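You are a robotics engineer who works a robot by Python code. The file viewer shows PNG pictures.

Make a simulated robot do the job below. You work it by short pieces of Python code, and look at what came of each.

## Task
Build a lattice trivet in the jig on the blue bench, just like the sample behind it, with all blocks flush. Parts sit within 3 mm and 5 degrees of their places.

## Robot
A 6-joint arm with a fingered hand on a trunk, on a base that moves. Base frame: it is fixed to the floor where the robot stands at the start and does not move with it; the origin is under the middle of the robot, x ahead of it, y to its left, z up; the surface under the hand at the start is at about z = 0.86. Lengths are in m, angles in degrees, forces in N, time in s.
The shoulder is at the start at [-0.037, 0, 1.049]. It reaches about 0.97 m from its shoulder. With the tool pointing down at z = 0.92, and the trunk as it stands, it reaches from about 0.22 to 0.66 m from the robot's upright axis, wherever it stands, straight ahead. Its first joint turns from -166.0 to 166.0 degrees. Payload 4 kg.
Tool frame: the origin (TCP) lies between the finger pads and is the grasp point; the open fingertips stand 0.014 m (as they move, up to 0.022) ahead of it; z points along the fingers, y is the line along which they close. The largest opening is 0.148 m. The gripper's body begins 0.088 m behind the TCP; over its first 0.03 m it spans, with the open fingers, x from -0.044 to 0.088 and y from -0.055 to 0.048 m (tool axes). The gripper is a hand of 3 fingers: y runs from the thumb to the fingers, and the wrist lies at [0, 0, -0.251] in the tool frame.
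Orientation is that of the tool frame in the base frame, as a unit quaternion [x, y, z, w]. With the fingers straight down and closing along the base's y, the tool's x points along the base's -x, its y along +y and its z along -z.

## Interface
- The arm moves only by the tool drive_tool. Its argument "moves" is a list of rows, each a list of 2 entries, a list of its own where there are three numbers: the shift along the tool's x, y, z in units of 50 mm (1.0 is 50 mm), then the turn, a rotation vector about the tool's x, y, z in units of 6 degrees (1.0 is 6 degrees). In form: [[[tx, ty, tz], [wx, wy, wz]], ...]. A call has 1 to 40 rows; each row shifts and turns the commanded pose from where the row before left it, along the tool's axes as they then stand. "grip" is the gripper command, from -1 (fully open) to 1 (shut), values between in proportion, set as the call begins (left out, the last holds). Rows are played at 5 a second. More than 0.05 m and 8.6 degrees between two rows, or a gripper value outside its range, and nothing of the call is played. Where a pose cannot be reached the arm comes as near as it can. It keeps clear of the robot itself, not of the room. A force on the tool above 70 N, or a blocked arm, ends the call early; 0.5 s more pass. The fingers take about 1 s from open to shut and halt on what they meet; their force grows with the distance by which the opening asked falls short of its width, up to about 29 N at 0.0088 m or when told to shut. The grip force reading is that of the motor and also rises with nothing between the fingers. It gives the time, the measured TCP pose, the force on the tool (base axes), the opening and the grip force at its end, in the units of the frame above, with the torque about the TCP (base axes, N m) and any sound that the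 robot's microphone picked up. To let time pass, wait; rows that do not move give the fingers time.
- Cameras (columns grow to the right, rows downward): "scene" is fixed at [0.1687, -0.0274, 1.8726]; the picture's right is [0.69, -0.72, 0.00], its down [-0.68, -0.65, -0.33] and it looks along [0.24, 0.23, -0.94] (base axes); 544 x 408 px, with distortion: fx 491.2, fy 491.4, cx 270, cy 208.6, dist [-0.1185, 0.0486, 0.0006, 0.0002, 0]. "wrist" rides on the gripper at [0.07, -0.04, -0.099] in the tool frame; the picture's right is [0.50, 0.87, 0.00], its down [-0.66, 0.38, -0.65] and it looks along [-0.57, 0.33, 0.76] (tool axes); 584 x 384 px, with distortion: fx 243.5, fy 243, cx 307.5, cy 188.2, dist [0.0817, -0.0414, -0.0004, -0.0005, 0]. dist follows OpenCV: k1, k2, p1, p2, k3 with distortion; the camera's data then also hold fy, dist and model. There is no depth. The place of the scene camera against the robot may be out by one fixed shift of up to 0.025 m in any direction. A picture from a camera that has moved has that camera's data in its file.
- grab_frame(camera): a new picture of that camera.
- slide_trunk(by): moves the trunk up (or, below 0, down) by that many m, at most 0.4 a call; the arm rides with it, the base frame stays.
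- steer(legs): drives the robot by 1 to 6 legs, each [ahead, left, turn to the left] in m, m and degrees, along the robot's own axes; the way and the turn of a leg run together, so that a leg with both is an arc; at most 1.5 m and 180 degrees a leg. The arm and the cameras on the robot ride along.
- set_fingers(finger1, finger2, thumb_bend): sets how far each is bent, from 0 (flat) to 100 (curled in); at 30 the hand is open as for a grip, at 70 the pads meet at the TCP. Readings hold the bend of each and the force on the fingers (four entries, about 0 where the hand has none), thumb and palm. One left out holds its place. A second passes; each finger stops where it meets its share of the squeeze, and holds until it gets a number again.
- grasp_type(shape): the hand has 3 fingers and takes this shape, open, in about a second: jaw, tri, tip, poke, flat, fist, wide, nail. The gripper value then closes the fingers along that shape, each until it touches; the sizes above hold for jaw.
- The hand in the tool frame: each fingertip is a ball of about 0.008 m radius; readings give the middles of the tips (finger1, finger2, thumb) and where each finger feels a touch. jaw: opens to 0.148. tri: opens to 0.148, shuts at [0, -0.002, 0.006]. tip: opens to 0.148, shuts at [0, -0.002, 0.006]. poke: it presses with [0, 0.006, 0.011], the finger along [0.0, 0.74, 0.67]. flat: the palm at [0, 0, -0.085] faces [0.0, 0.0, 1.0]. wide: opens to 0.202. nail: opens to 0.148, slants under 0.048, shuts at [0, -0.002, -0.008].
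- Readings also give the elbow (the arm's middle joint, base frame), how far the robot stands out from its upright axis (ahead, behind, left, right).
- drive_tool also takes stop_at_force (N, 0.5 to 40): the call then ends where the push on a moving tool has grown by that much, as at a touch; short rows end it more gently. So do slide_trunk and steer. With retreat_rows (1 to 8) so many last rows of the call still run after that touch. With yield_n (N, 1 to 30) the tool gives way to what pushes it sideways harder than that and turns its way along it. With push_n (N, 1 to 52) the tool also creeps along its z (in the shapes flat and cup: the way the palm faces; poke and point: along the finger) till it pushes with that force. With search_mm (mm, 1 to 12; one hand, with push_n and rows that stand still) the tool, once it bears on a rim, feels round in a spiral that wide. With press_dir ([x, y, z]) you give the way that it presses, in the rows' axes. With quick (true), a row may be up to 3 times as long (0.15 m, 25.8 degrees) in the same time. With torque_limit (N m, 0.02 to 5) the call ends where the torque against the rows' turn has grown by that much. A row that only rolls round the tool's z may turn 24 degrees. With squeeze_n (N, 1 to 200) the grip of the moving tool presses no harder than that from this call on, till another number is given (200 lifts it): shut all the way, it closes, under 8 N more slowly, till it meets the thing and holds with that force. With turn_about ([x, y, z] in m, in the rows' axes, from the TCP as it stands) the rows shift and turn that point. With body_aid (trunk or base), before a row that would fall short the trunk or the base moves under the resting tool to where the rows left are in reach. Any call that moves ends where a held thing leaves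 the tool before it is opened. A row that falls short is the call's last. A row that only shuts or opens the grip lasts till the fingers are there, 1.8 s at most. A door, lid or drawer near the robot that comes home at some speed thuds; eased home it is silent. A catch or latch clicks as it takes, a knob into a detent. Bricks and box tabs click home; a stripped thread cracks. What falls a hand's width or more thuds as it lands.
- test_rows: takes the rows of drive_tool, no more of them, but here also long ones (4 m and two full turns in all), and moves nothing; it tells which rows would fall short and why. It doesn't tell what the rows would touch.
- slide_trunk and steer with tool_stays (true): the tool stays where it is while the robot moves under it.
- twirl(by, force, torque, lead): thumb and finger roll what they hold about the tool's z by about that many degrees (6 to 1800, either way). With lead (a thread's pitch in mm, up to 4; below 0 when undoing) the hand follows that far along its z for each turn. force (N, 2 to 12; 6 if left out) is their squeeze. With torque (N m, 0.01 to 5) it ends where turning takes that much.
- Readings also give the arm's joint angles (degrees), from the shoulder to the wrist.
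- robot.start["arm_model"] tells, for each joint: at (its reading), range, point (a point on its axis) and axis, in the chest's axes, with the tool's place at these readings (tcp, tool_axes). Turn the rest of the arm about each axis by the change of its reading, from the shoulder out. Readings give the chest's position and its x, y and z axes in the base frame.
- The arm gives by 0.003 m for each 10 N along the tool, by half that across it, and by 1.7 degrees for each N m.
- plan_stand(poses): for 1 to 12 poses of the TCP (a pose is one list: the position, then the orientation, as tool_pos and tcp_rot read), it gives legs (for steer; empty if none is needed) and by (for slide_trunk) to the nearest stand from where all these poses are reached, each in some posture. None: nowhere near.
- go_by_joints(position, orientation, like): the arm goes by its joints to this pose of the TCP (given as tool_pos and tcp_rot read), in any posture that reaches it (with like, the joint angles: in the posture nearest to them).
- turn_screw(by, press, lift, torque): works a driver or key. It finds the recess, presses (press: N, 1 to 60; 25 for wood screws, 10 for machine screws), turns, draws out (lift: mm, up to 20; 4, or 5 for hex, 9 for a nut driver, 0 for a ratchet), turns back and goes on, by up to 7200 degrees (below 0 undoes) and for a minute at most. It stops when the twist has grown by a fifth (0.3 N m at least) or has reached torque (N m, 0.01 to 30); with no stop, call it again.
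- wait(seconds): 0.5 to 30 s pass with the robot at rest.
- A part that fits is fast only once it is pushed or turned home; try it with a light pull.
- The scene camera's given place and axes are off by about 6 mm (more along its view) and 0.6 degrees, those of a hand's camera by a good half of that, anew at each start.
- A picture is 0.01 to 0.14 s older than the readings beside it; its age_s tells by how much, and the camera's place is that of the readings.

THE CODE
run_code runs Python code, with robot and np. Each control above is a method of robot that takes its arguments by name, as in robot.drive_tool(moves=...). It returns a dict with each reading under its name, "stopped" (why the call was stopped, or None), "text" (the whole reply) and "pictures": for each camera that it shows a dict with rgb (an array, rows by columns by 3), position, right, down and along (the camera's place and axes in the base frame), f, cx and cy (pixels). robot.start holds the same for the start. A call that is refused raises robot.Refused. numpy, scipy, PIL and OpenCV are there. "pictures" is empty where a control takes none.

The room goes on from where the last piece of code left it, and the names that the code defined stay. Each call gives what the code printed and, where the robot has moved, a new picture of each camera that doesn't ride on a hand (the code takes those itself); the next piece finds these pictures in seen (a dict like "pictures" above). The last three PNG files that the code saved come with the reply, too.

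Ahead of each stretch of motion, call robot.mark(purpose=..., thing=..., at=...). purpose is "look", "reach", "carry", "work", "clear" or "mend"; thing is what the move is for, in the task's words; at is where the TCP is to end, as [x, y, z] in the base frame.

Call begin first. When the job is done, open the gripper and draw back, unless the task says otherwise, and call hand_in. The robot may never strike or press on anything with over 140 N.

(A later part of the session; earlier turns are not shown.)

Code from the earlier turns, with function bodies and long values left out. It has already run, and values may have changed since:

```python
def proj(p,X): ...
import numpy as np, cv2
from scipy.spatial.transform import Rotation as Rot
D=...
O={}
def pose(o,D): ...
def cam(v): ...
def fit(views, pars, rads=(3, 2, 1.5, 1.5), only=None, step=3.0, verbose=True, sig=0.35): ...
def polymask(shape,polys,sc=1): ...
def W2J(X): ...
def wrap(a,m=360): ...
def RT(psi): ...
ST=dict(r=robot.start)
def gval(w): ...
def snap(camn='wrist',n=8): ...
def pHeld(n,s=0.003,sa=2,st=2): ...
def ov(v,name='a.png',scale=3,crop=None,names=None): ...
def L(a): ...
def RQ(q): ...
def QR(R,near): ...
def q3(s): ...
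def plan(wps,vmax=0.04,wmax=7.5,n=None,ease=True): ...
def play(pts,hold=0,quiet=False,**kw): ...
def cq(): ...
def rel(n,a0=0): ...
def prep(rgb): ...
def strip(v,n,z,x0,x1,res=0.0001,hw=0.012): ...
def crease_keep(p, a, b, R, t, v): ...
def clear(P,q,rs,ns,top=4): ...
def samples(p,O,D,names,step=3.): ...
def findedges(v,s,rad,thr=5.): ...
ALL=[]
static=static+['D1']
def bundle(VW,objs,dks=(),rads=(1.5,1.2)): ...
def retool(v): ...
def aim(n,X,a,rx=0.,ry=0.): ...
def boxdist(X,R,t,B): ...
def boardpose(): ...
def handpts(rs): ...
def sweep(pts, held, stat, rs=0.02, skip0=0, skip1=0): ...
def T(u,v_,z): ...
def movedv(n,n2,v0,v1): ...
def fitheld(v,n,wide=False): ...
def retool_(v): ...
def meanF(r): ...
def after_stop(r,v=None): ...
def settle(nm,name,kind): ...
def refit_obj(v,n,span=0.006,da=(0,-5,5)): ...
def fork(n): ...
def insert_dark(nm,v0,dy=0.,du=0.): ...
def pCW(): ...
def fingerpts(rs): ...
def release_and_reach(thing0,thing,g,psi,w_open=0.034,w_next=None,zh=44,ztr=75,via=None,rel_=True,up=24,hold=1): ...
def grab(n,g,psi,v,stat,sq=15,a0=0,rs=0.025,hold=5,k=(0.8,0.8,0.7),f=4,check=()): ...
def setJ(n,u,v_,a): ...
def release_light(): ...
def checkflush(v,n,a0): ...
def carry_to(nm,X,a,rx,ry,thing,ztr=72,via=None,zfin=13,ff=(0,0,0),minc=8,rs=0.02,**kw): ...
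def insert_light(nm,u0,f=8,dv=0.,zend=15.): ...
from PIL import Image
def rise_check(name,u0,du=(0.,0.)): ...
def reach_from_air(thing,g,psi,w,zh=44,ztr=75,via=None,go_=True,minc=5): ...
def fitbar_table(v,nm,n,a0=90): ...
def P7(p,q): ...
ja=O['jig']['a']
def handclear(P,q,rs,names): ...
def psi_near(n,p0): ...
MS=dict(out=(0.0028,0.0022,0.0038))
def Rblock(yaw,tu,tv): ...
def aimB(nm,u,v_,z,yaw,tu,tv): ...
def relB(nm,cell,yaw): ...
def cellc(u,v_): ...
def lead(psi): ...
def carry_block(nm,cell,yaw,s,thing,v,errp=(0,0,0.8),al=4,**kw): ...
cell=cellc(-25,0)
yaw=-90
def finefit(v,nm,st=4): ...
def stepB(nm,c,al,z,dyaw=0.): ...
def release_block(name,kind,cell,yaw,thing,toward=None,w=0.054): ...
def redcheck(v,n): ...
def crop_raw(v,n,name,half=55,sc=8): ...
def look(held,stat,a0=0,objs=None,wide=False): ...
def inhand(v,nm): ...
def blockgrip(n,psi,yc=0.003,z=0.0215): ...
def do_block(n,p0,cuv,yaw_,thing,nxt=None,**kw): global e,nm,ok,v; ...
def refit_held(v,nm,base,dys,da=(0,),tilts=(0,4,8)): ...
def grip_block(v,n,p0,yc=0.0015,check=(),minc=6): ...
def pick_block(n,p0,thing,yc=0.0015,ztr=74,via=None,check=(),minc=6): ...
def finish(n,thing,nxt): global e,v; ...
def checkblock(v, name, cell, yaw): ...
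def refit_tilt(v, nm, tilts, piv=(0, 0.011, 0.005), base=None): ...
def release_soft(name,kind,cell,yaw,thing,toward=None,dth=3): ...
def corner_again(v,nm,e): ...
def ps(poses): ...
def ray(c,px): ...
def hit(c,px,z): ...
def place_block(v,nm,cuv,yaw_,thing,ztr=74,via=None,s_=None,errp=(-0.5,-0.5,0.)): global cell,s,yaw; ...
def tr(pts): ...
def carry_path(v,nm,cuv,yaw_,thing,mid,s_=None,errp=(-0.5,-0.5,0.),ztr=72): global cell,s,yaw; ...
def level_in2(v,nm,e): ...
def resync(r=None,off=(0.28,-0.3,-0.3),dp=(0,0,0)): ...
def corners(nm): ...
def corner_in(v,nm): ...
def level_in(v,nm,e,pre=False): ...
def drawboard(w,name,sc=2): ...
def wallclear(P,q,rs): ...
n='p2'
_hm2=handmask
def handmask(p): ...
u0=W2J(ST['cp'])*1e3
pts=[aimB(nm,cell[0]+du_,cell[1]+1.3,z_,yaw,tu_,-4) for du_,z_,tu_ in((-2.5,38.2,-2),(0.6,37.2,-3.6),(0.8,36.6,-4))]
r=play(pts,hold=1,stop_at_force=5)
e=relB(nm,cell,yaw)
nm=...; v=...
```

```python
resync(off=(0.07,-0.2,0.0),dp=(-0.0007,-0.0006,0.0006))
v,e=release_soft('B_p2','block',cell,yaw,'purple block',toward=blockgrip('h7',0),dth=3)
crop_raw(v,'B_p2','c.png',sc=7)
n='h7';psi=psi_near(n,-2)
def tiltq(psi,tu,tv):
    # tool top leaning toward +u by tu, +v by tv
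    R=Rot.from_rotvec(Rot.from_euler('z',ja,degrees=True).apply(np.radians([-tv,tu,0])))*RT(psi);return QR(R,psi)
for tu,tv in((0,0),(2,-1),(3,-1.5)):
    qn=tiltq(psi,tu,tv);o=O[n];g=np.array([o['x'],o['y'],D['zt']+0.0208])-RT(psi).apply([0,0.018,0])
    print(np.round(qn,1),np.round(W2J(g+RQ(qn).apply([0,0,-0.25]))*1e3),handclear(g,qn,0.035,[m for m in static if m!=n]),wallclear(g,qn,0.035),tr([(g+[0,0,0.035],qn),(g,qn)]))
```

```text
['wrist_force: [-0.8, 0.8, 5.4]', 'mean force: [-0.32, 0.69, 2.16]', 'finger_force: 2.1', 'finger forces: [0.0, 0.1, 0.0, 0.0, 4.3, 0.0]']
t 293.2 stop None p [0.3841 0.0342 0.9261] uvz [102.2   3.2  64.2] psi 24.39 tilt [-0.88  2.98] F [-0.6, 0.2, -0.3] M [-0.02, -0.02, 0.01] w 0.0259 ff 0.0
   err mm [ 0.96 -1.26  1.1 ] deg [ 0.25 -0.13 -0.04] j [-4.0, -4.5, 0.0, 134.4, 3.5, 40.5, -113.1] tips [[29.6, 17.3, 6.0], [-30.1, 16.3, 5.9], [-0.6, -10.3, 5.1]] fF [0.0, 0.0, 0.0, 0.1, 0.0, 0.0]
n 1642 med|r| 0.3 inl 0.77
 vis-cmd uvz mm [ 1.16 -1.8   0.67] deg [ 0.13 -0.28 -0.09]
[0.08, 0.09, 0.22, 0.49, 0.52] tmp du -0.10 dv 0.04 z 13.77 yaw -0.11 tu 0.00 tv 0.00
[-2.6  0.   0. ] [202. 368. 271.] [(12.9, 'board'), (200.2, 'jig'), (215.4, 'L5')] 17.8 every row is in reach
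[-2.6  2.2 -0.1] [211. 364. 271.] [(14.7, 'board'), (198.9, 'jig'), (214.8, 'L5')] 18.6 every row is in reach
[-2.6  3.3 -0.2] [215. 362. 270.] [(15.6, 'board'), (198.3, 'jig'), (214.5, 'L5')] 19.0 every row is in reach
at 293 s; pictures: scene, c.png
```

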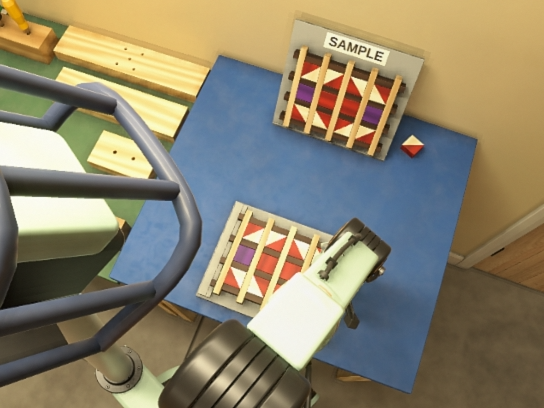

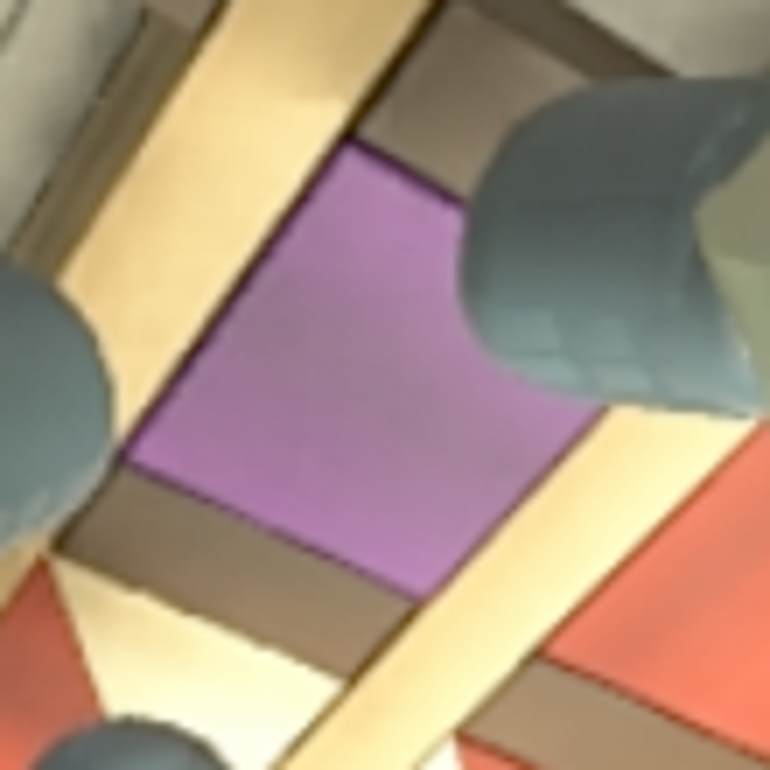

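```python
qn=tiltq(psi,2,-1);o=O[n];g=np.array([o['x'],o['y'],D['zt']+0.0208])-RT(psi).apply([0,0.018,0]);u1=W2J(g)*1e3
q=cq()
wps=[(T(112,35,70),q+(qn-q)*0.1),(T(200,270,70),q+(qn-q)*0.9),(T(u1[0]+4,u1[1]-22,58),qn),(T(u1[0]+1,u1[1]-2,48),qn),(T(u1[0],u1[1],43),qn)]
pts=plan(wps,wmax=8.3);sw_=sweep(pts,None,static,rs=0.035);t_=tr(pts+[(g,qn)]);print(len(pts),sw_,t_,[wallclear(p,q_,0.035) for p,q_ in pts[-3:]])
if 'every row' in t_ and sw_[0][0]>8:
    robot.mark(purpose='reach',thing='red-and-white block',at=L(g));MS['on']=False
    r=play(pts,hold=1,grip=gval(0.054))
    v,_=look(None,static,objs=[n]);drawboard(v,'a.png');ov(v,'b.png',1.5);redcheck(v,n)
```

```text
12 [(13.9, 'h7', 11), (18.3, 'D3', 0), (18.6, 'D2', 0), (18.7, 'B_h8', 0)] every row is in reach [51.1, 25.3, 18.6]
t 295.9 stop None p [0.76   0.0836 0.9025] uvz [202.6 368.8  40.6] psi -2.4 tilt [0.28 2.4 ] F [1.2, 0.1, 0.2] M [0.0, -0.03, 0.02] w 0.0543 ff 0.1
   err mm [ 0.8  -0.24 -2.37] deg [ 0.17 -0.14  0.16] j [-6.2, 54.2, 0.0, 35.4, 1.3, 79.6, -81.8] tips [[29.5, 18.1, 6.1], [-29.9, 16.6, 6.1], [0.6, -35.0, 6.2]] fF [0.0, 0.0, 0.0, 0.0, 0.0, 0.0]
n 110 med|r| 0.199 inl 0.92
 vis-cmd uvz mm [ 1.79 -1.18 -1.62] deg [ 0.15 -0.1   0.29]
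h7 uvz 185.82 375.85 0.00 yaw -115.09 rx 0 ry 0
colour at +,+ [135.  43.  26.]  at -,- [233. 205. 134.] OK
at 296 s; pictures: scene, a.png, b.png
```

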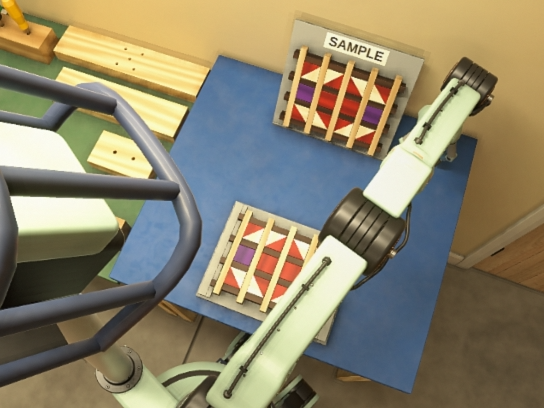

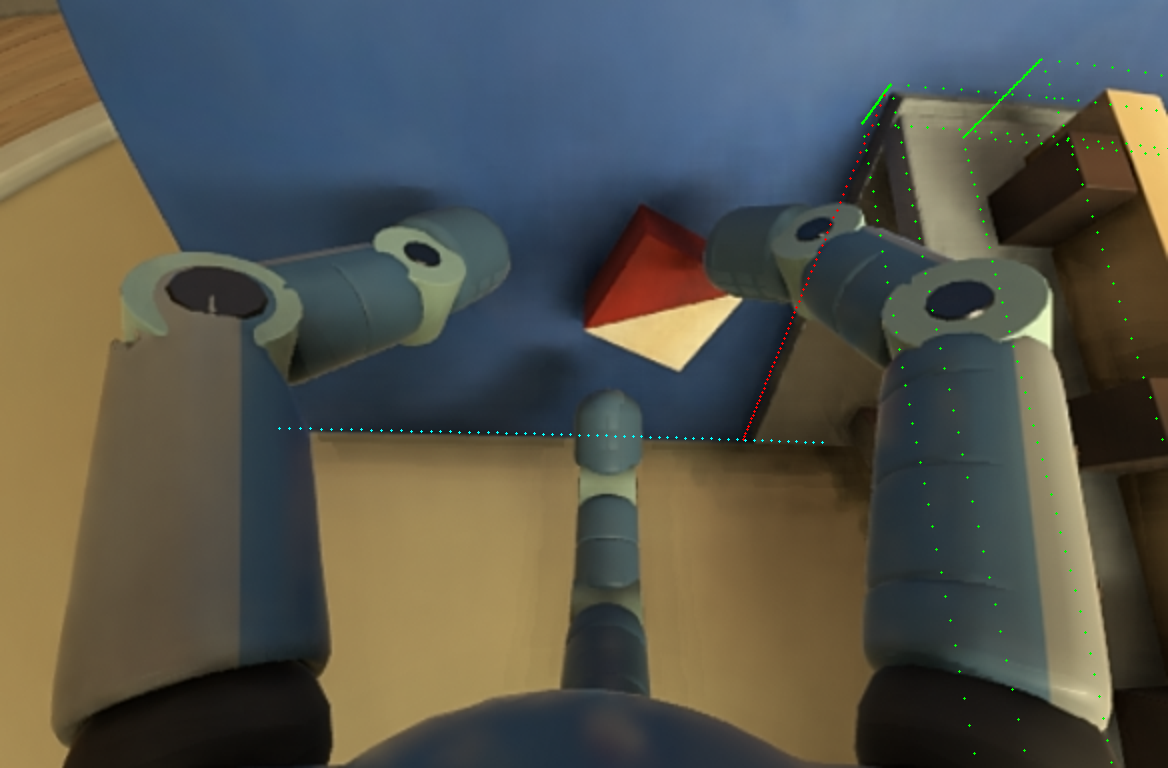

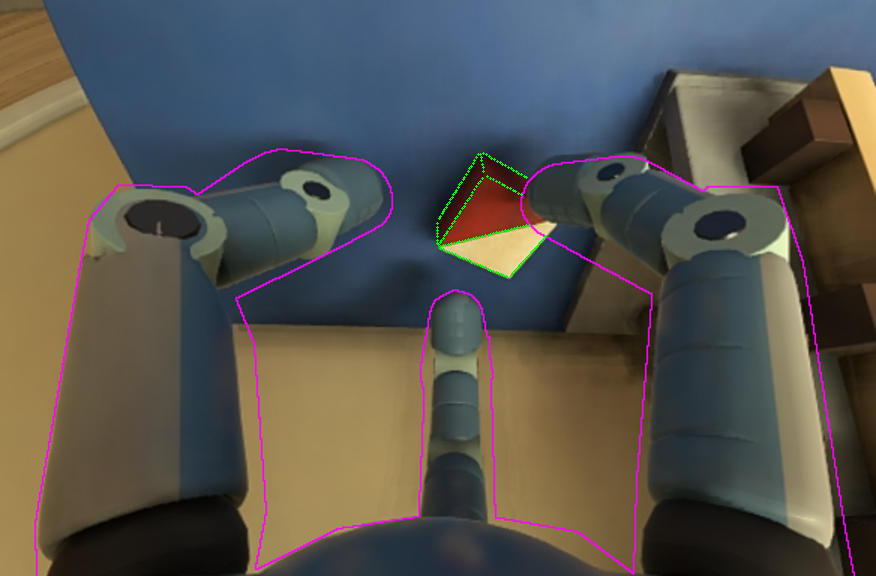

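```python
o=O[n];g=np.array([o['x'],o['y'],D['zt']+0.0210])-RT(psi).apply([0,0.0175,0])
v['err']=np.array([v['err'][0],v['err'][1],-0.0003]);MS['on']=True
v,nm=grab(n,g,qn,v,static,sq=8,a0=-90,rs=0.035,hold=5,k=(0.7,0.7,1))
if nm:
    if ST['r']['finger_force']<6:
        play([],hold=2,grip=1,squeeze_n=8);v,nm=look(n+'h',static,a0=-90)
    yb=ST['r']['fingertips'][2][1]+0.0238
    refit_held(v,nm,O[n],(yb-0.0015,yb,yb+0.0015),da=(0,-2,2),tilts=(2,5,8));rel(nm,-90);redcheck(v,nm)
else: resync(off=(0.15,-0.15,0))
ov(v,'a.png',5,crop=(250,70,450,250))
```

```text
clear [(4.4, 'h7', 0), (220.2, 'jig', 0), (236.1, 'L5', 0)]
t 297.2 stop None p [0.7592 0.0853 0.8832] uvz [200.8 368.7  21.3] psi -2.4 tilt [0.39 2.4 ] F [-0.8, 0.3, 0.4] M [-0.02, 0.01, 0.0] w 0.0543 ff 0.1
   err mm [-0.27 -0.54  0.03] deg [ 0.17 -0.26  0.16] j [-6.4, 54.6, 0.0, 37.9, 1.3, 76.6, -81.7] tips [[29.5, 18.1, 6.1], [-29.9, 16.6, 6.1], [0.6, -35.0, 6.2]] fF [0.0, 0.0, 0.1, 0.0, 0.1, 0.0]
t 300.6 stop None p [0.7592 0.0853 0.8833] uvz [200.8 368.7  21.4] psi -2.4 tilt [0.39 2.4 ] F [-0.3, -0.1, 0.0] M [-0.01, 0.01, 0.01] w 0.02 ff 8.2
   err mm [-0.27 -0.54  0.13] deg [ 0.17 -0.26  0.16] j [-6.4, 54.6, 0.0, 37.9, 1.3, 76.6, -81.7] tips [[25.4, 13.5, 6.2], [-21.6, 10.5, 5.1], [0.3, -2.4, 2.4]] fF [8.0, 7.8, 0.0, 0.0, 2.0, 0.1]
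['mean force: [0.04, 0.0, 0.09]', 'touch: [[0.0189, 0.0125, 0.0053], [-0.0172, 0.0106, 0.0054], [0.0001, 0.0028, 0.0037]]']
no fixed part in view
 vis-cmd uvz mm [-0.62  0.69  0.92] deg [ 0.15 -0.22  0.28]
 cost 0.091 h7h_98 uvz 181.57 378.59 1.97 yaw -24.14 rx 4.07 ry 0.21
 in hand [-0.1 19.3 21.1]
[0.09, 0.09, 0.09, 0.09, 0.09]
cost 0.095 [ 0.1 19.1 20.9]
h7h_98 uvz 181.68 378.39 2.18 yaw -24.24 rx 4.33 ry 0.25
colour at +,+ [139.  44.  26.]  at -,- [226. 197. 128.] OK
at 301 s; pictures: scene, a.png
```

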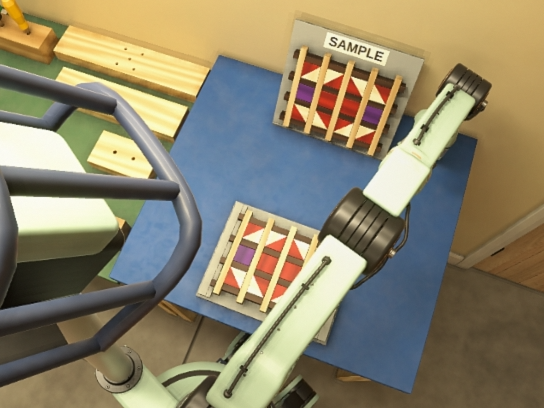

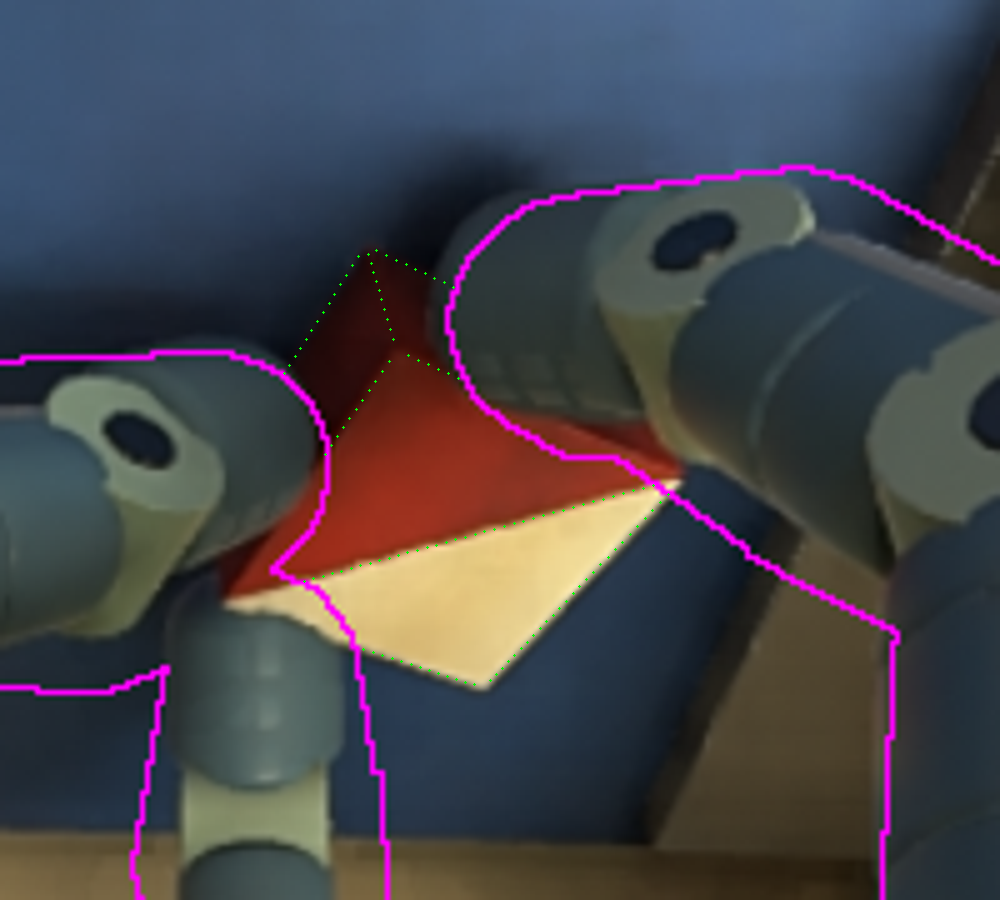

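```python
u0=W2J(ST['cp'])*1e3
v,nm,ok=carry_path(v,nm,(75,-50),-90,'red-and-white block',[(u0[0]+4,u0[1]-6,u0[2]+18,0),(u0[0]+8,u0[1]-50,62,0.03),(190,240,70,0.25)],s_=(-1.,1.),errp=(-1.5,-1.5,1.0))
ov(v,'a.png',5,crop=(230,60,430,240))
```

```text
(np.float64(75.2), np.float64(-50.02648333272239)) [-1.  1.] [21.4  0.8  4.8] 14 [(13.1, 'D3', 12), (14.2, 'L4', 12), (14.5, 'B_p2', 12), (15.5, 'L5', 12)] every row is in reach
t 303.7 stop None p [0.3333 0.0159 0.9216] uvz [ 99.4 -50.7  59.7] psi 21.36 tilt [-4.61  0.99] F [-0.6, -0.4, -0.2] M [0.01, -0.04, -0.01] w 0.02 ff 8.5
   err mm [-1.53 -1.56  2.3 ] deg [ 0.24 -0.2   0.  ] j [-2.7, -8.3, 0.0, 140.4, 1.1, 42.2, -109.6] tips [[25.8, 12.5, 5.1], [-22.3, 10.0, 4.8], [0.8, -4.9, 3.4]] fF [6.9, 7.3, 0.1, 0.0, 2.3, 0.0]
n 1292 med|r| 0.314 inl 0.74
 vis-cmd uvz mm [-0.39 -2.34  2.03] deg [ 0.09 -0.29 -0.13]
 cost 0.127 h7h_99 uvz 78.64 -51.83 39.07 yaw -0.61 rx 6.47 ry -4.66
 in hand [-0.1 18.6 21.2]
cost 0.117 h7h_99 du 4.12 dv -2.37 z 39.99 yaw -0.29 tu -6.99 tv 5.02
t 305.2 stop None p [0.3345 0.0215 0.9101] uvz [ 94.7 -47.4  48.2] psi 21.77 tilt [-5.32  3.98] F [-0.1, -1.0, 1.1] M [-0.05, 0.01, -0.03] w 0.02 ff 7.6
   err mm [-1.21 -0.16 -0.24] deg [0.08 0.24 0.16] j [-0.8, -6.3, 0.0, 140.4, 6.1, 40.9, -115.9] tips [[25.8, 12.5, 5.1], [-22.3, 10.0, 4.8], [0.8, -4.9, 3.4]] fF [7.6, 7.7, 0.0, 0.1, 2.0, 0.0]
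n 1356 med|r| 0.293 inl 0.74
 vis-cmd uvz mm [-0.56 -2.11  0.84] deg [0.2  0.11 0.04]
 cost 0.094 h7h_100 uvz 74.31 -49.49 30.51 yaw 0.13 rx 3.75 ry -4.08
 in hand [ 0.3 18.1 20.8]
cost 0.094 h7h_100 du -0.93 dv 0.58 z 30.46 yaw 0.29 tu -3.78 tv 4.01
corner z 28.02 Fz 1.1
zend 25.0
t 306.4 stop None p [0.3353 0.0181 0.9055] uvz [ 98.1 -48.   43.6] psi 21.66 tilt [-2.91  8.52] F [0.6, 1.1, 3.8] M [0.0, 0.02, 0.0] w 0.02 ff 7.8
   err mm [ 0.48 -1.05  1.71] deg [ 0.1  -0.09 -0.15] j [4.1, -6.4, 0.0, 142.5, 14.7, 38.1, -127.8] tips [[25.4, 12.4, 5.4], [-22.0, 11.2, 4.6], [-0.9, -2.5, 3.3]] fF [10.8, 8.6, 0.0, 0.0, 3.1, 0.1]
n 1498 med|r| 0.344 inl 0.75
 vis-cmd uvz mm [ 0.39 -1.65  1.47] deg [-0.   -0.15 -0.07]
 cost 0.082 h7h_101 uvz 74.48 -48.85 25.11 yaw 0.41 rx -0.96 ry 0.19
 in hand [-0.2 19.8 21.6]
cost 0.073 h7h_101 du -1.47 dv 1.79 z 24.40 yaw 0.53 tu 1.54 tv -0.53
HALT level
at 306 s; pictures: scene, a.png
```

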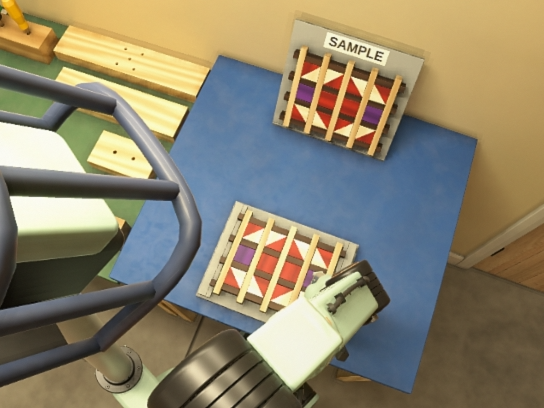

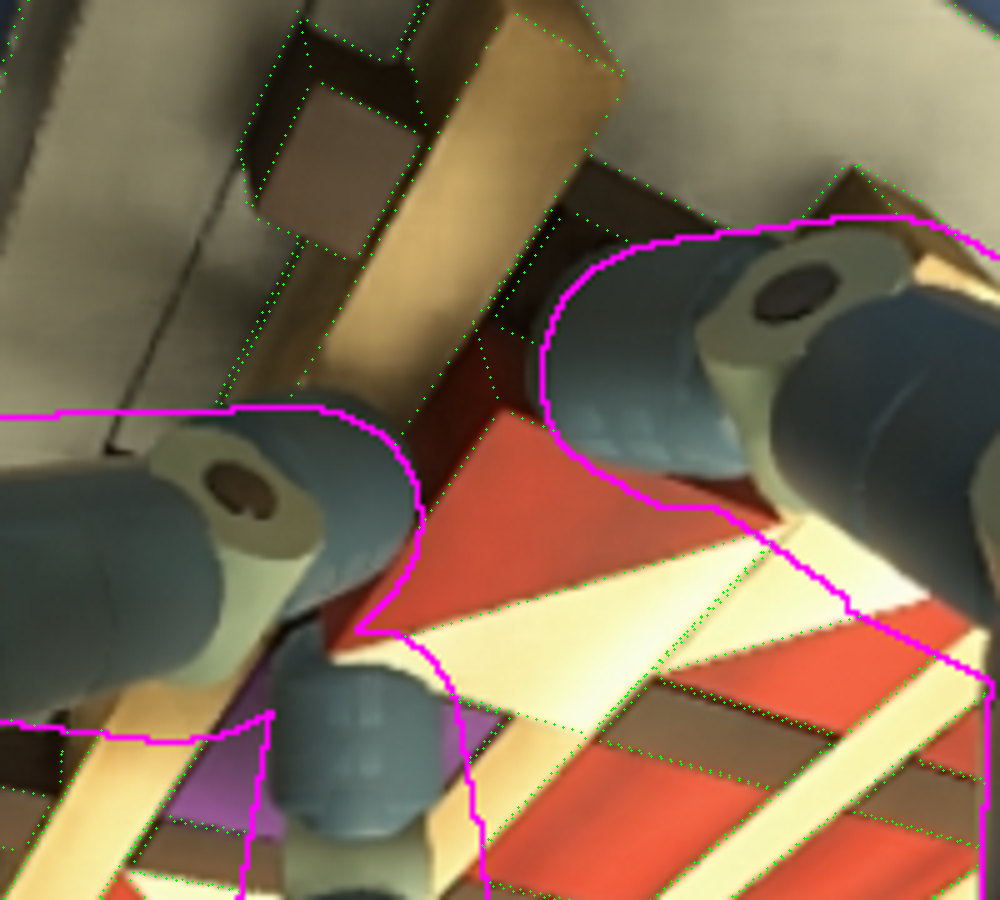

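```python
v,e=release_soft('B_h7','half',cell,yaw,'red-and-white block',toward=T(200,50,60),dth=3)
crop_raw(v,'B_h7','c.png',sc=7);redcheck(v,'B_h7')
Image.fromarray(cam(v)['rgb']).resize((1460,960),Image.BICUBIC).save('a.png')
```

```text
['wrist_force: [-1.4, 2.4, 8.5]', 'mean force: [-0.67, 1.88, 5.84]', 'finger_force: 3.5', 'finger forces: [0.0, 0.0, 0.1, 0.0, 7.8, 0.1]']
t 308.3 stop None p [0.3385 0.0174 0.9243] uvz [100.  -45.3  62.4] psi 21.7 tilt [-0.84  3.8 ] F [0.0, -0.1, -0.2] M [-0.01, 0.0, 0.0] w 0.024 ff 0.0
   err mm [ 0.01 -0.15  0.51] deg [ 0.42 -0.36 -0.11] j [-0.2, -10.4, 0.0, 142.1, 5.9, 39.1, -116.1] tips [[29.4, 16.0, 6.6], [-28.0, 16.1, 6.2], [-0.2, -9.4, 5.6]] fF [0.0, 0.0, 0.1, 0.0, 0.0, 0.1]
n 1514 med|r| 0.25 inl 0.77
 vis-cmd uvz mm [-0.64 -1.71  0.38] deg [ 0.43 -0.37 -0.15]
[0.15, 0.16, 0.26, 0.52, 0.54] tmp du -0.18 dv -0.14 z 13.08 yaw -0.05 tu 0.00 tv 0.00
colour at +,+ [207.  90.  63.]  at -,- [255. 251. 184.] OK
at 308 s; pictures: scene, c.png, a.png
```

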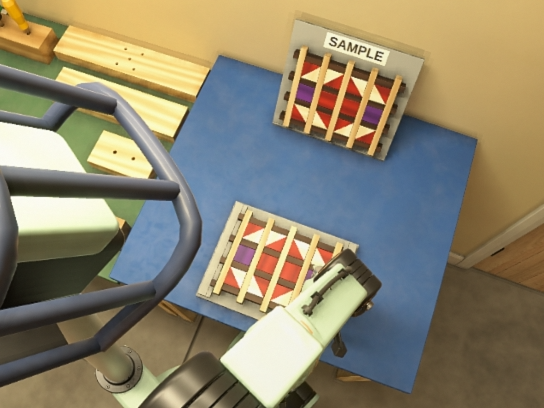

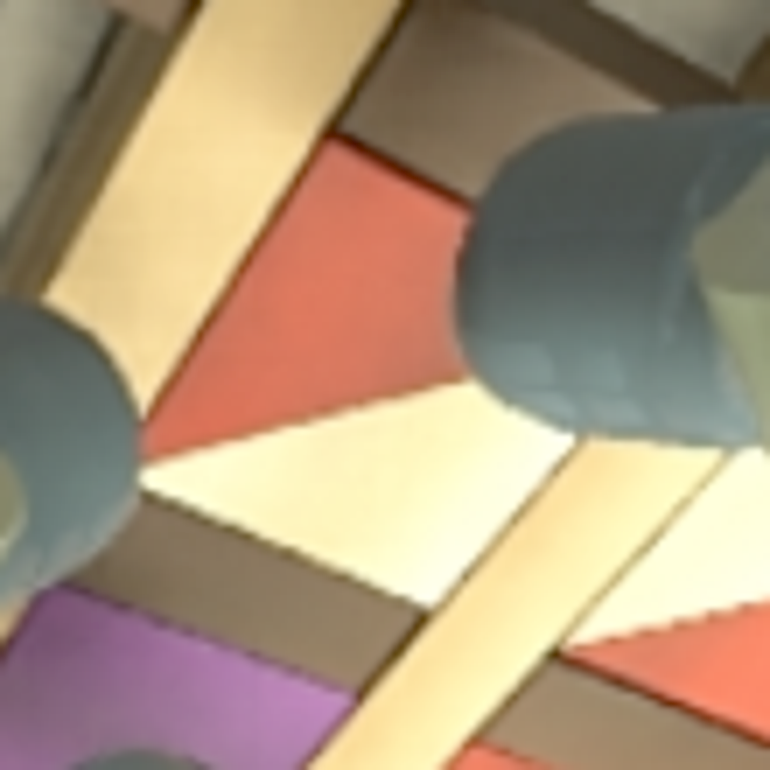

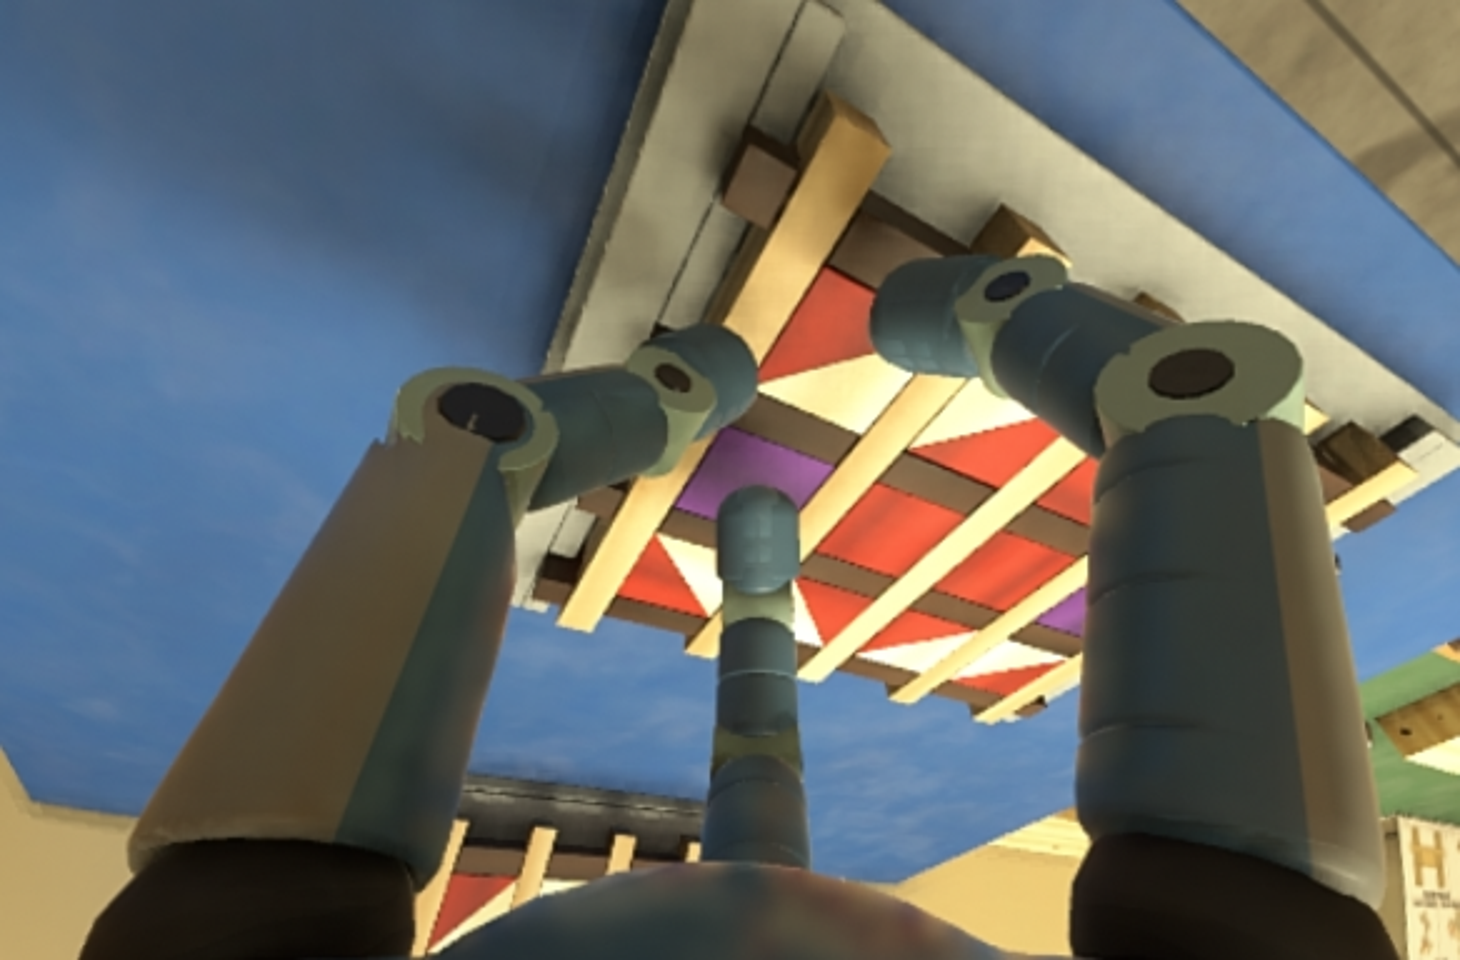

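```python
q=cq();qn=q3(23.)
pts=plan([(T(112,-46,92),q*0.5+qn*0.5),(T(180,-52,135),qn),(T(270,-65,165),qn)],wmax=8.3)
sw_=sweep(pts,None,static,rs=0.082,skip0=1);t_=tr(pts);print(len(pts),sw_,t_)
if 'every row' in t_:
    robot.mark(purpose='clear',thing='trivet',at=L(pts[-1][0]))
    r=play(pts,hold=1,grip=-1)
    W=snap();Image.fromarray(W['rgb']).resize((1460,960),Image.BICUBIC).save('b.png')
    S=snap('scene');Image.fromarray(S['rgb']).crop((170,0,450,360)).resize((1120,1440),Image.BICUBIC).save('a.png')
```

```text
8 [(28.7, 'D2', 1), (29.3, 'L4', 1), (29.4, 'B_h8', 1), (29.8, 'B_p2', 1)] every row is in reach
t 310.4 stop None p [ 0.3873 -0.1472  1.0273] uvz [270.6 -64.3 165.4] psi 22.85 tilt [0.25 0.52] F [0.3, 0.0, -0.6] M [-0.01, 0.02, 0.02] w 0.1481 ff 0.1
   err mm [ 0.91 -0.31  0.43] deg [ 0.52 -0.25 -0.16] j [28.0, -8.8, 0.0, 120.4, 6.2, 59.4, -143.7] tips [[71.0, 41.5, 5.8], [-70.7, 41.0, 6.0], [-0.7, -82.1, 6.1]] fF [0.1, 0.1, 0.0, 0.0, 0.0, 0.1]
at 310 s; pictures: scene, b.png, a.png
```

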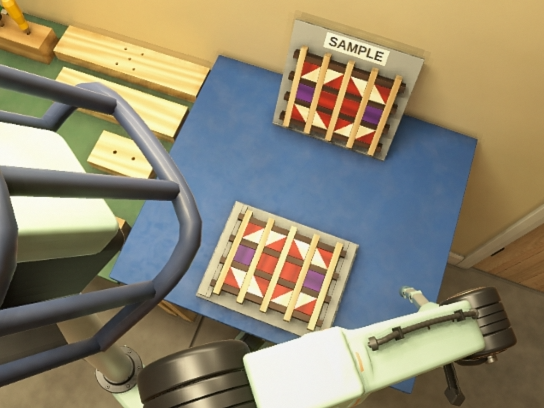

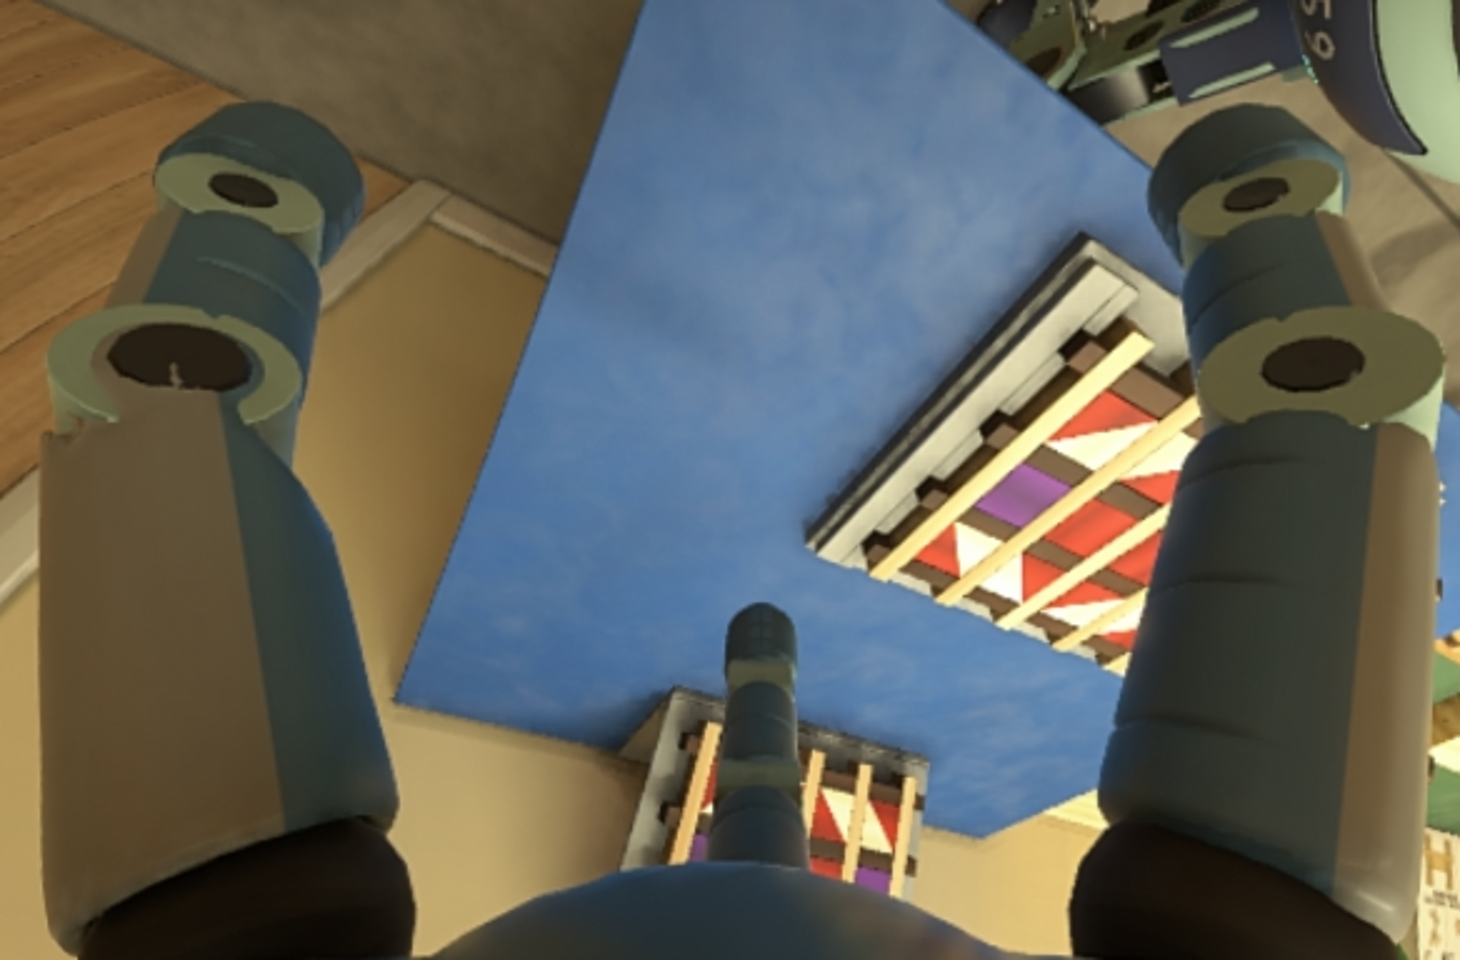

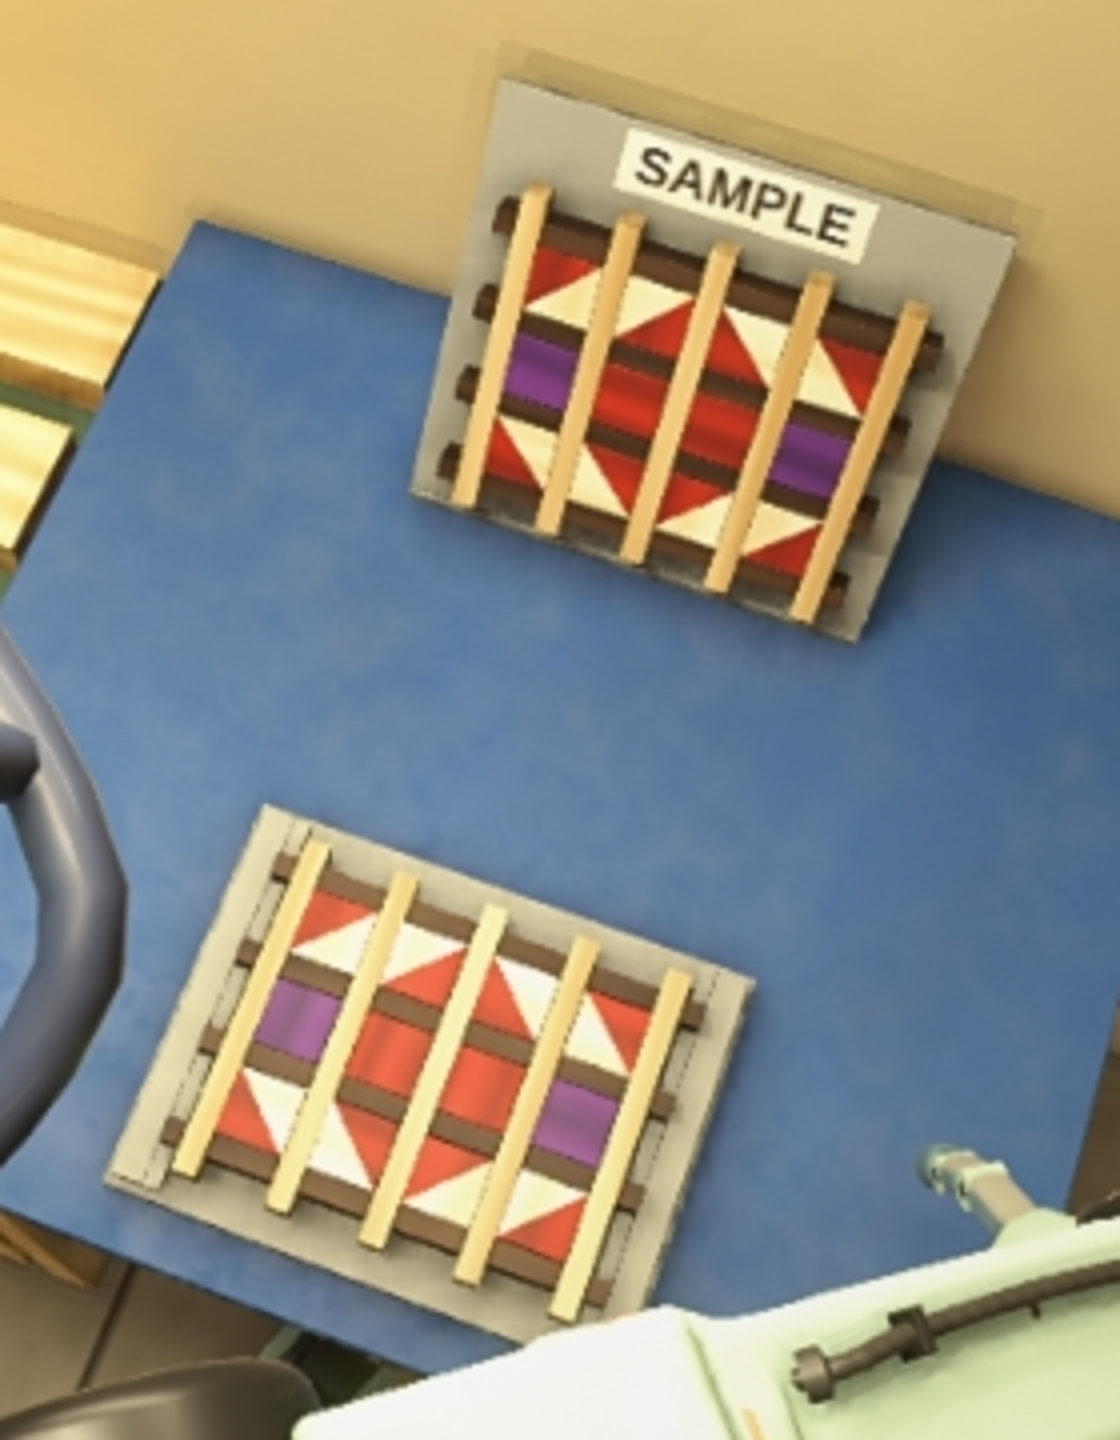

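```python
import time
t0=time.time()
for name in [k for k in static if k.startswith('B_') or k[0] in 'DL']:
    vs_=[w for w in ALL[60:] if name in w['names'] and 'tv' in w]
    # keep views that really see it, from as many directions as there are
    R_,t_=pose(O[name],D);good=[]
    for w in vs_:
        c=cam(w);d=t_+[0,0,0.02]-c['position'];dist=np.linalg.norm(d)
        if d@np.array(c['along'])/dist<0.62 or dist>0.3: continue
        x,y=proj(c,(t_+[0,0,0.02])[None])[0]
        if 15<x<569 and 15<y<369 and (name[0]!='B' or not w['mask'][int(y),int(x)]): good.append(w)
    good=good[::-1][::max(1,len(good)//5)][:6]
    b=dict(O[name]);O['tmp']=dict(b,rx=0.,ry=0.)
    vv=[dict(w,names=[m for m in w['names'] if m!=name]+['tmp']) for w in good]
    try:
        fit(vv,pHeld('tmp',0.002,2,2),rads=(2,1.5,1.2),only=['tmp'],verbose=False,step=3)
        o=O['tmp'];d=(W2J([o['x'],o['y'],0])-W2J([b['x'],b['y'],0]))*1e3
        print('%-5s views %d  du %.1f dv %.1f dz %.1f  yaw %.1f rx %.1f ry %.1f'%(name,len(vv),d[0],d[1],(o['dz']-D['tp'])*1e3,wrap(o['a']-b['a']),o['rx'],o['ry']))
    except Exception as ex: print(name,len(vv),'no fit',ex)
print(time.time()-t0)
```

```text
D1    views 6  du -0.3 dv -0.1 dz -0.0  yaw 0.0 rx 0.8 ry -0.0
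D2    views 6  du 0.1 dv 0.0 dz -0.2  yaw -0.0 rx 0.1 ry -0.0
D3    views 6  du 0.0 dv 0.3 dz 0.2  yaw -0.0 rx 0.3 ry 0.0
D4    views 6  du -0.0 dv -0.0 dz 0.0  yaw 0.0 rx 0.0 ry 0.2
L1    views 6  du -0.1 dv 0.1 dz -0.2  yaw -0.1 rx -0.4 ry -0.2
L2    views 6  du 0.0 dv 0.0 dz 0.0  yaw 0.0 rx -0.1 ry 0.0
L3    views 6  du 0.1 dv 0.2 dz 0.1  yaw -0.1 rx -0.3 ry -0.0
L4    views 5  du 0.2 dv 0.2 dz 0.1  yaw 0.1 rx -0.9 ry -0.1
B_r2  views 5  du 0.0 dv 0.5 dz 0.7  yaw 0.4 rx -0.7 ry 0.8
B_r1  views 5  du 1.1 dv -0.2 dz -0.4  yaw -0.6 rx 1.3 ry -1.5
B_h1  views 6  du -0.8 dv 0.3 dz 0.1  yaw 0.4 rx 0.4 ry -0.6
B_h2  views 6  du -0.2 dv -0.2 dz -0.0  yaw 0.2 rx 0.4 ry -0.7
B_h6  views 6  du 0.4 dv 0.4 dz -0.2  yaw 0.2 rx -0.2 ry 0.1
B_h4  views 6  du -0.8 dv 0.6 dz -0.4  yaw 0.7 rx -1.1 ry -0.0
B_p1  views 6  du -0.1 dv -0.9 dz 0.1  yaw 2.4 rx -1.2 ry -1.5
B_h3  views 5  du -0.2 dv -0.1 dz -0.0  yaw 0.1 rx 0.1 ry 0.9
B_h5  views 6  du 0.4 dv -0.3 dz -0.2  yaw 0.1 rx -1.2 ry 0.1
L5    views 5  du 0.2 dv 0.1 dz -0.1  yaw -0.1 rx -0.5 ry -0.1
B_h8  views 5  du 0.4 dv -0.9 dz 0.1  yaw 0.2 rx -0.5 ry 0.6
B_p2  views 1  du -0.1 dv -0.2 dz -0.6  yaw 1.1 rx -2.2 ry 1.5
B_h7  views 1  du 0.3 dv 0.1 dz 0.6  yaw 0.3 rx -1.1 ry -1.1
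4.267570495605469
at 310 s; pictures: none, as the robot has not moved
```

Request:
hand_in()

```text
Handed in.
```

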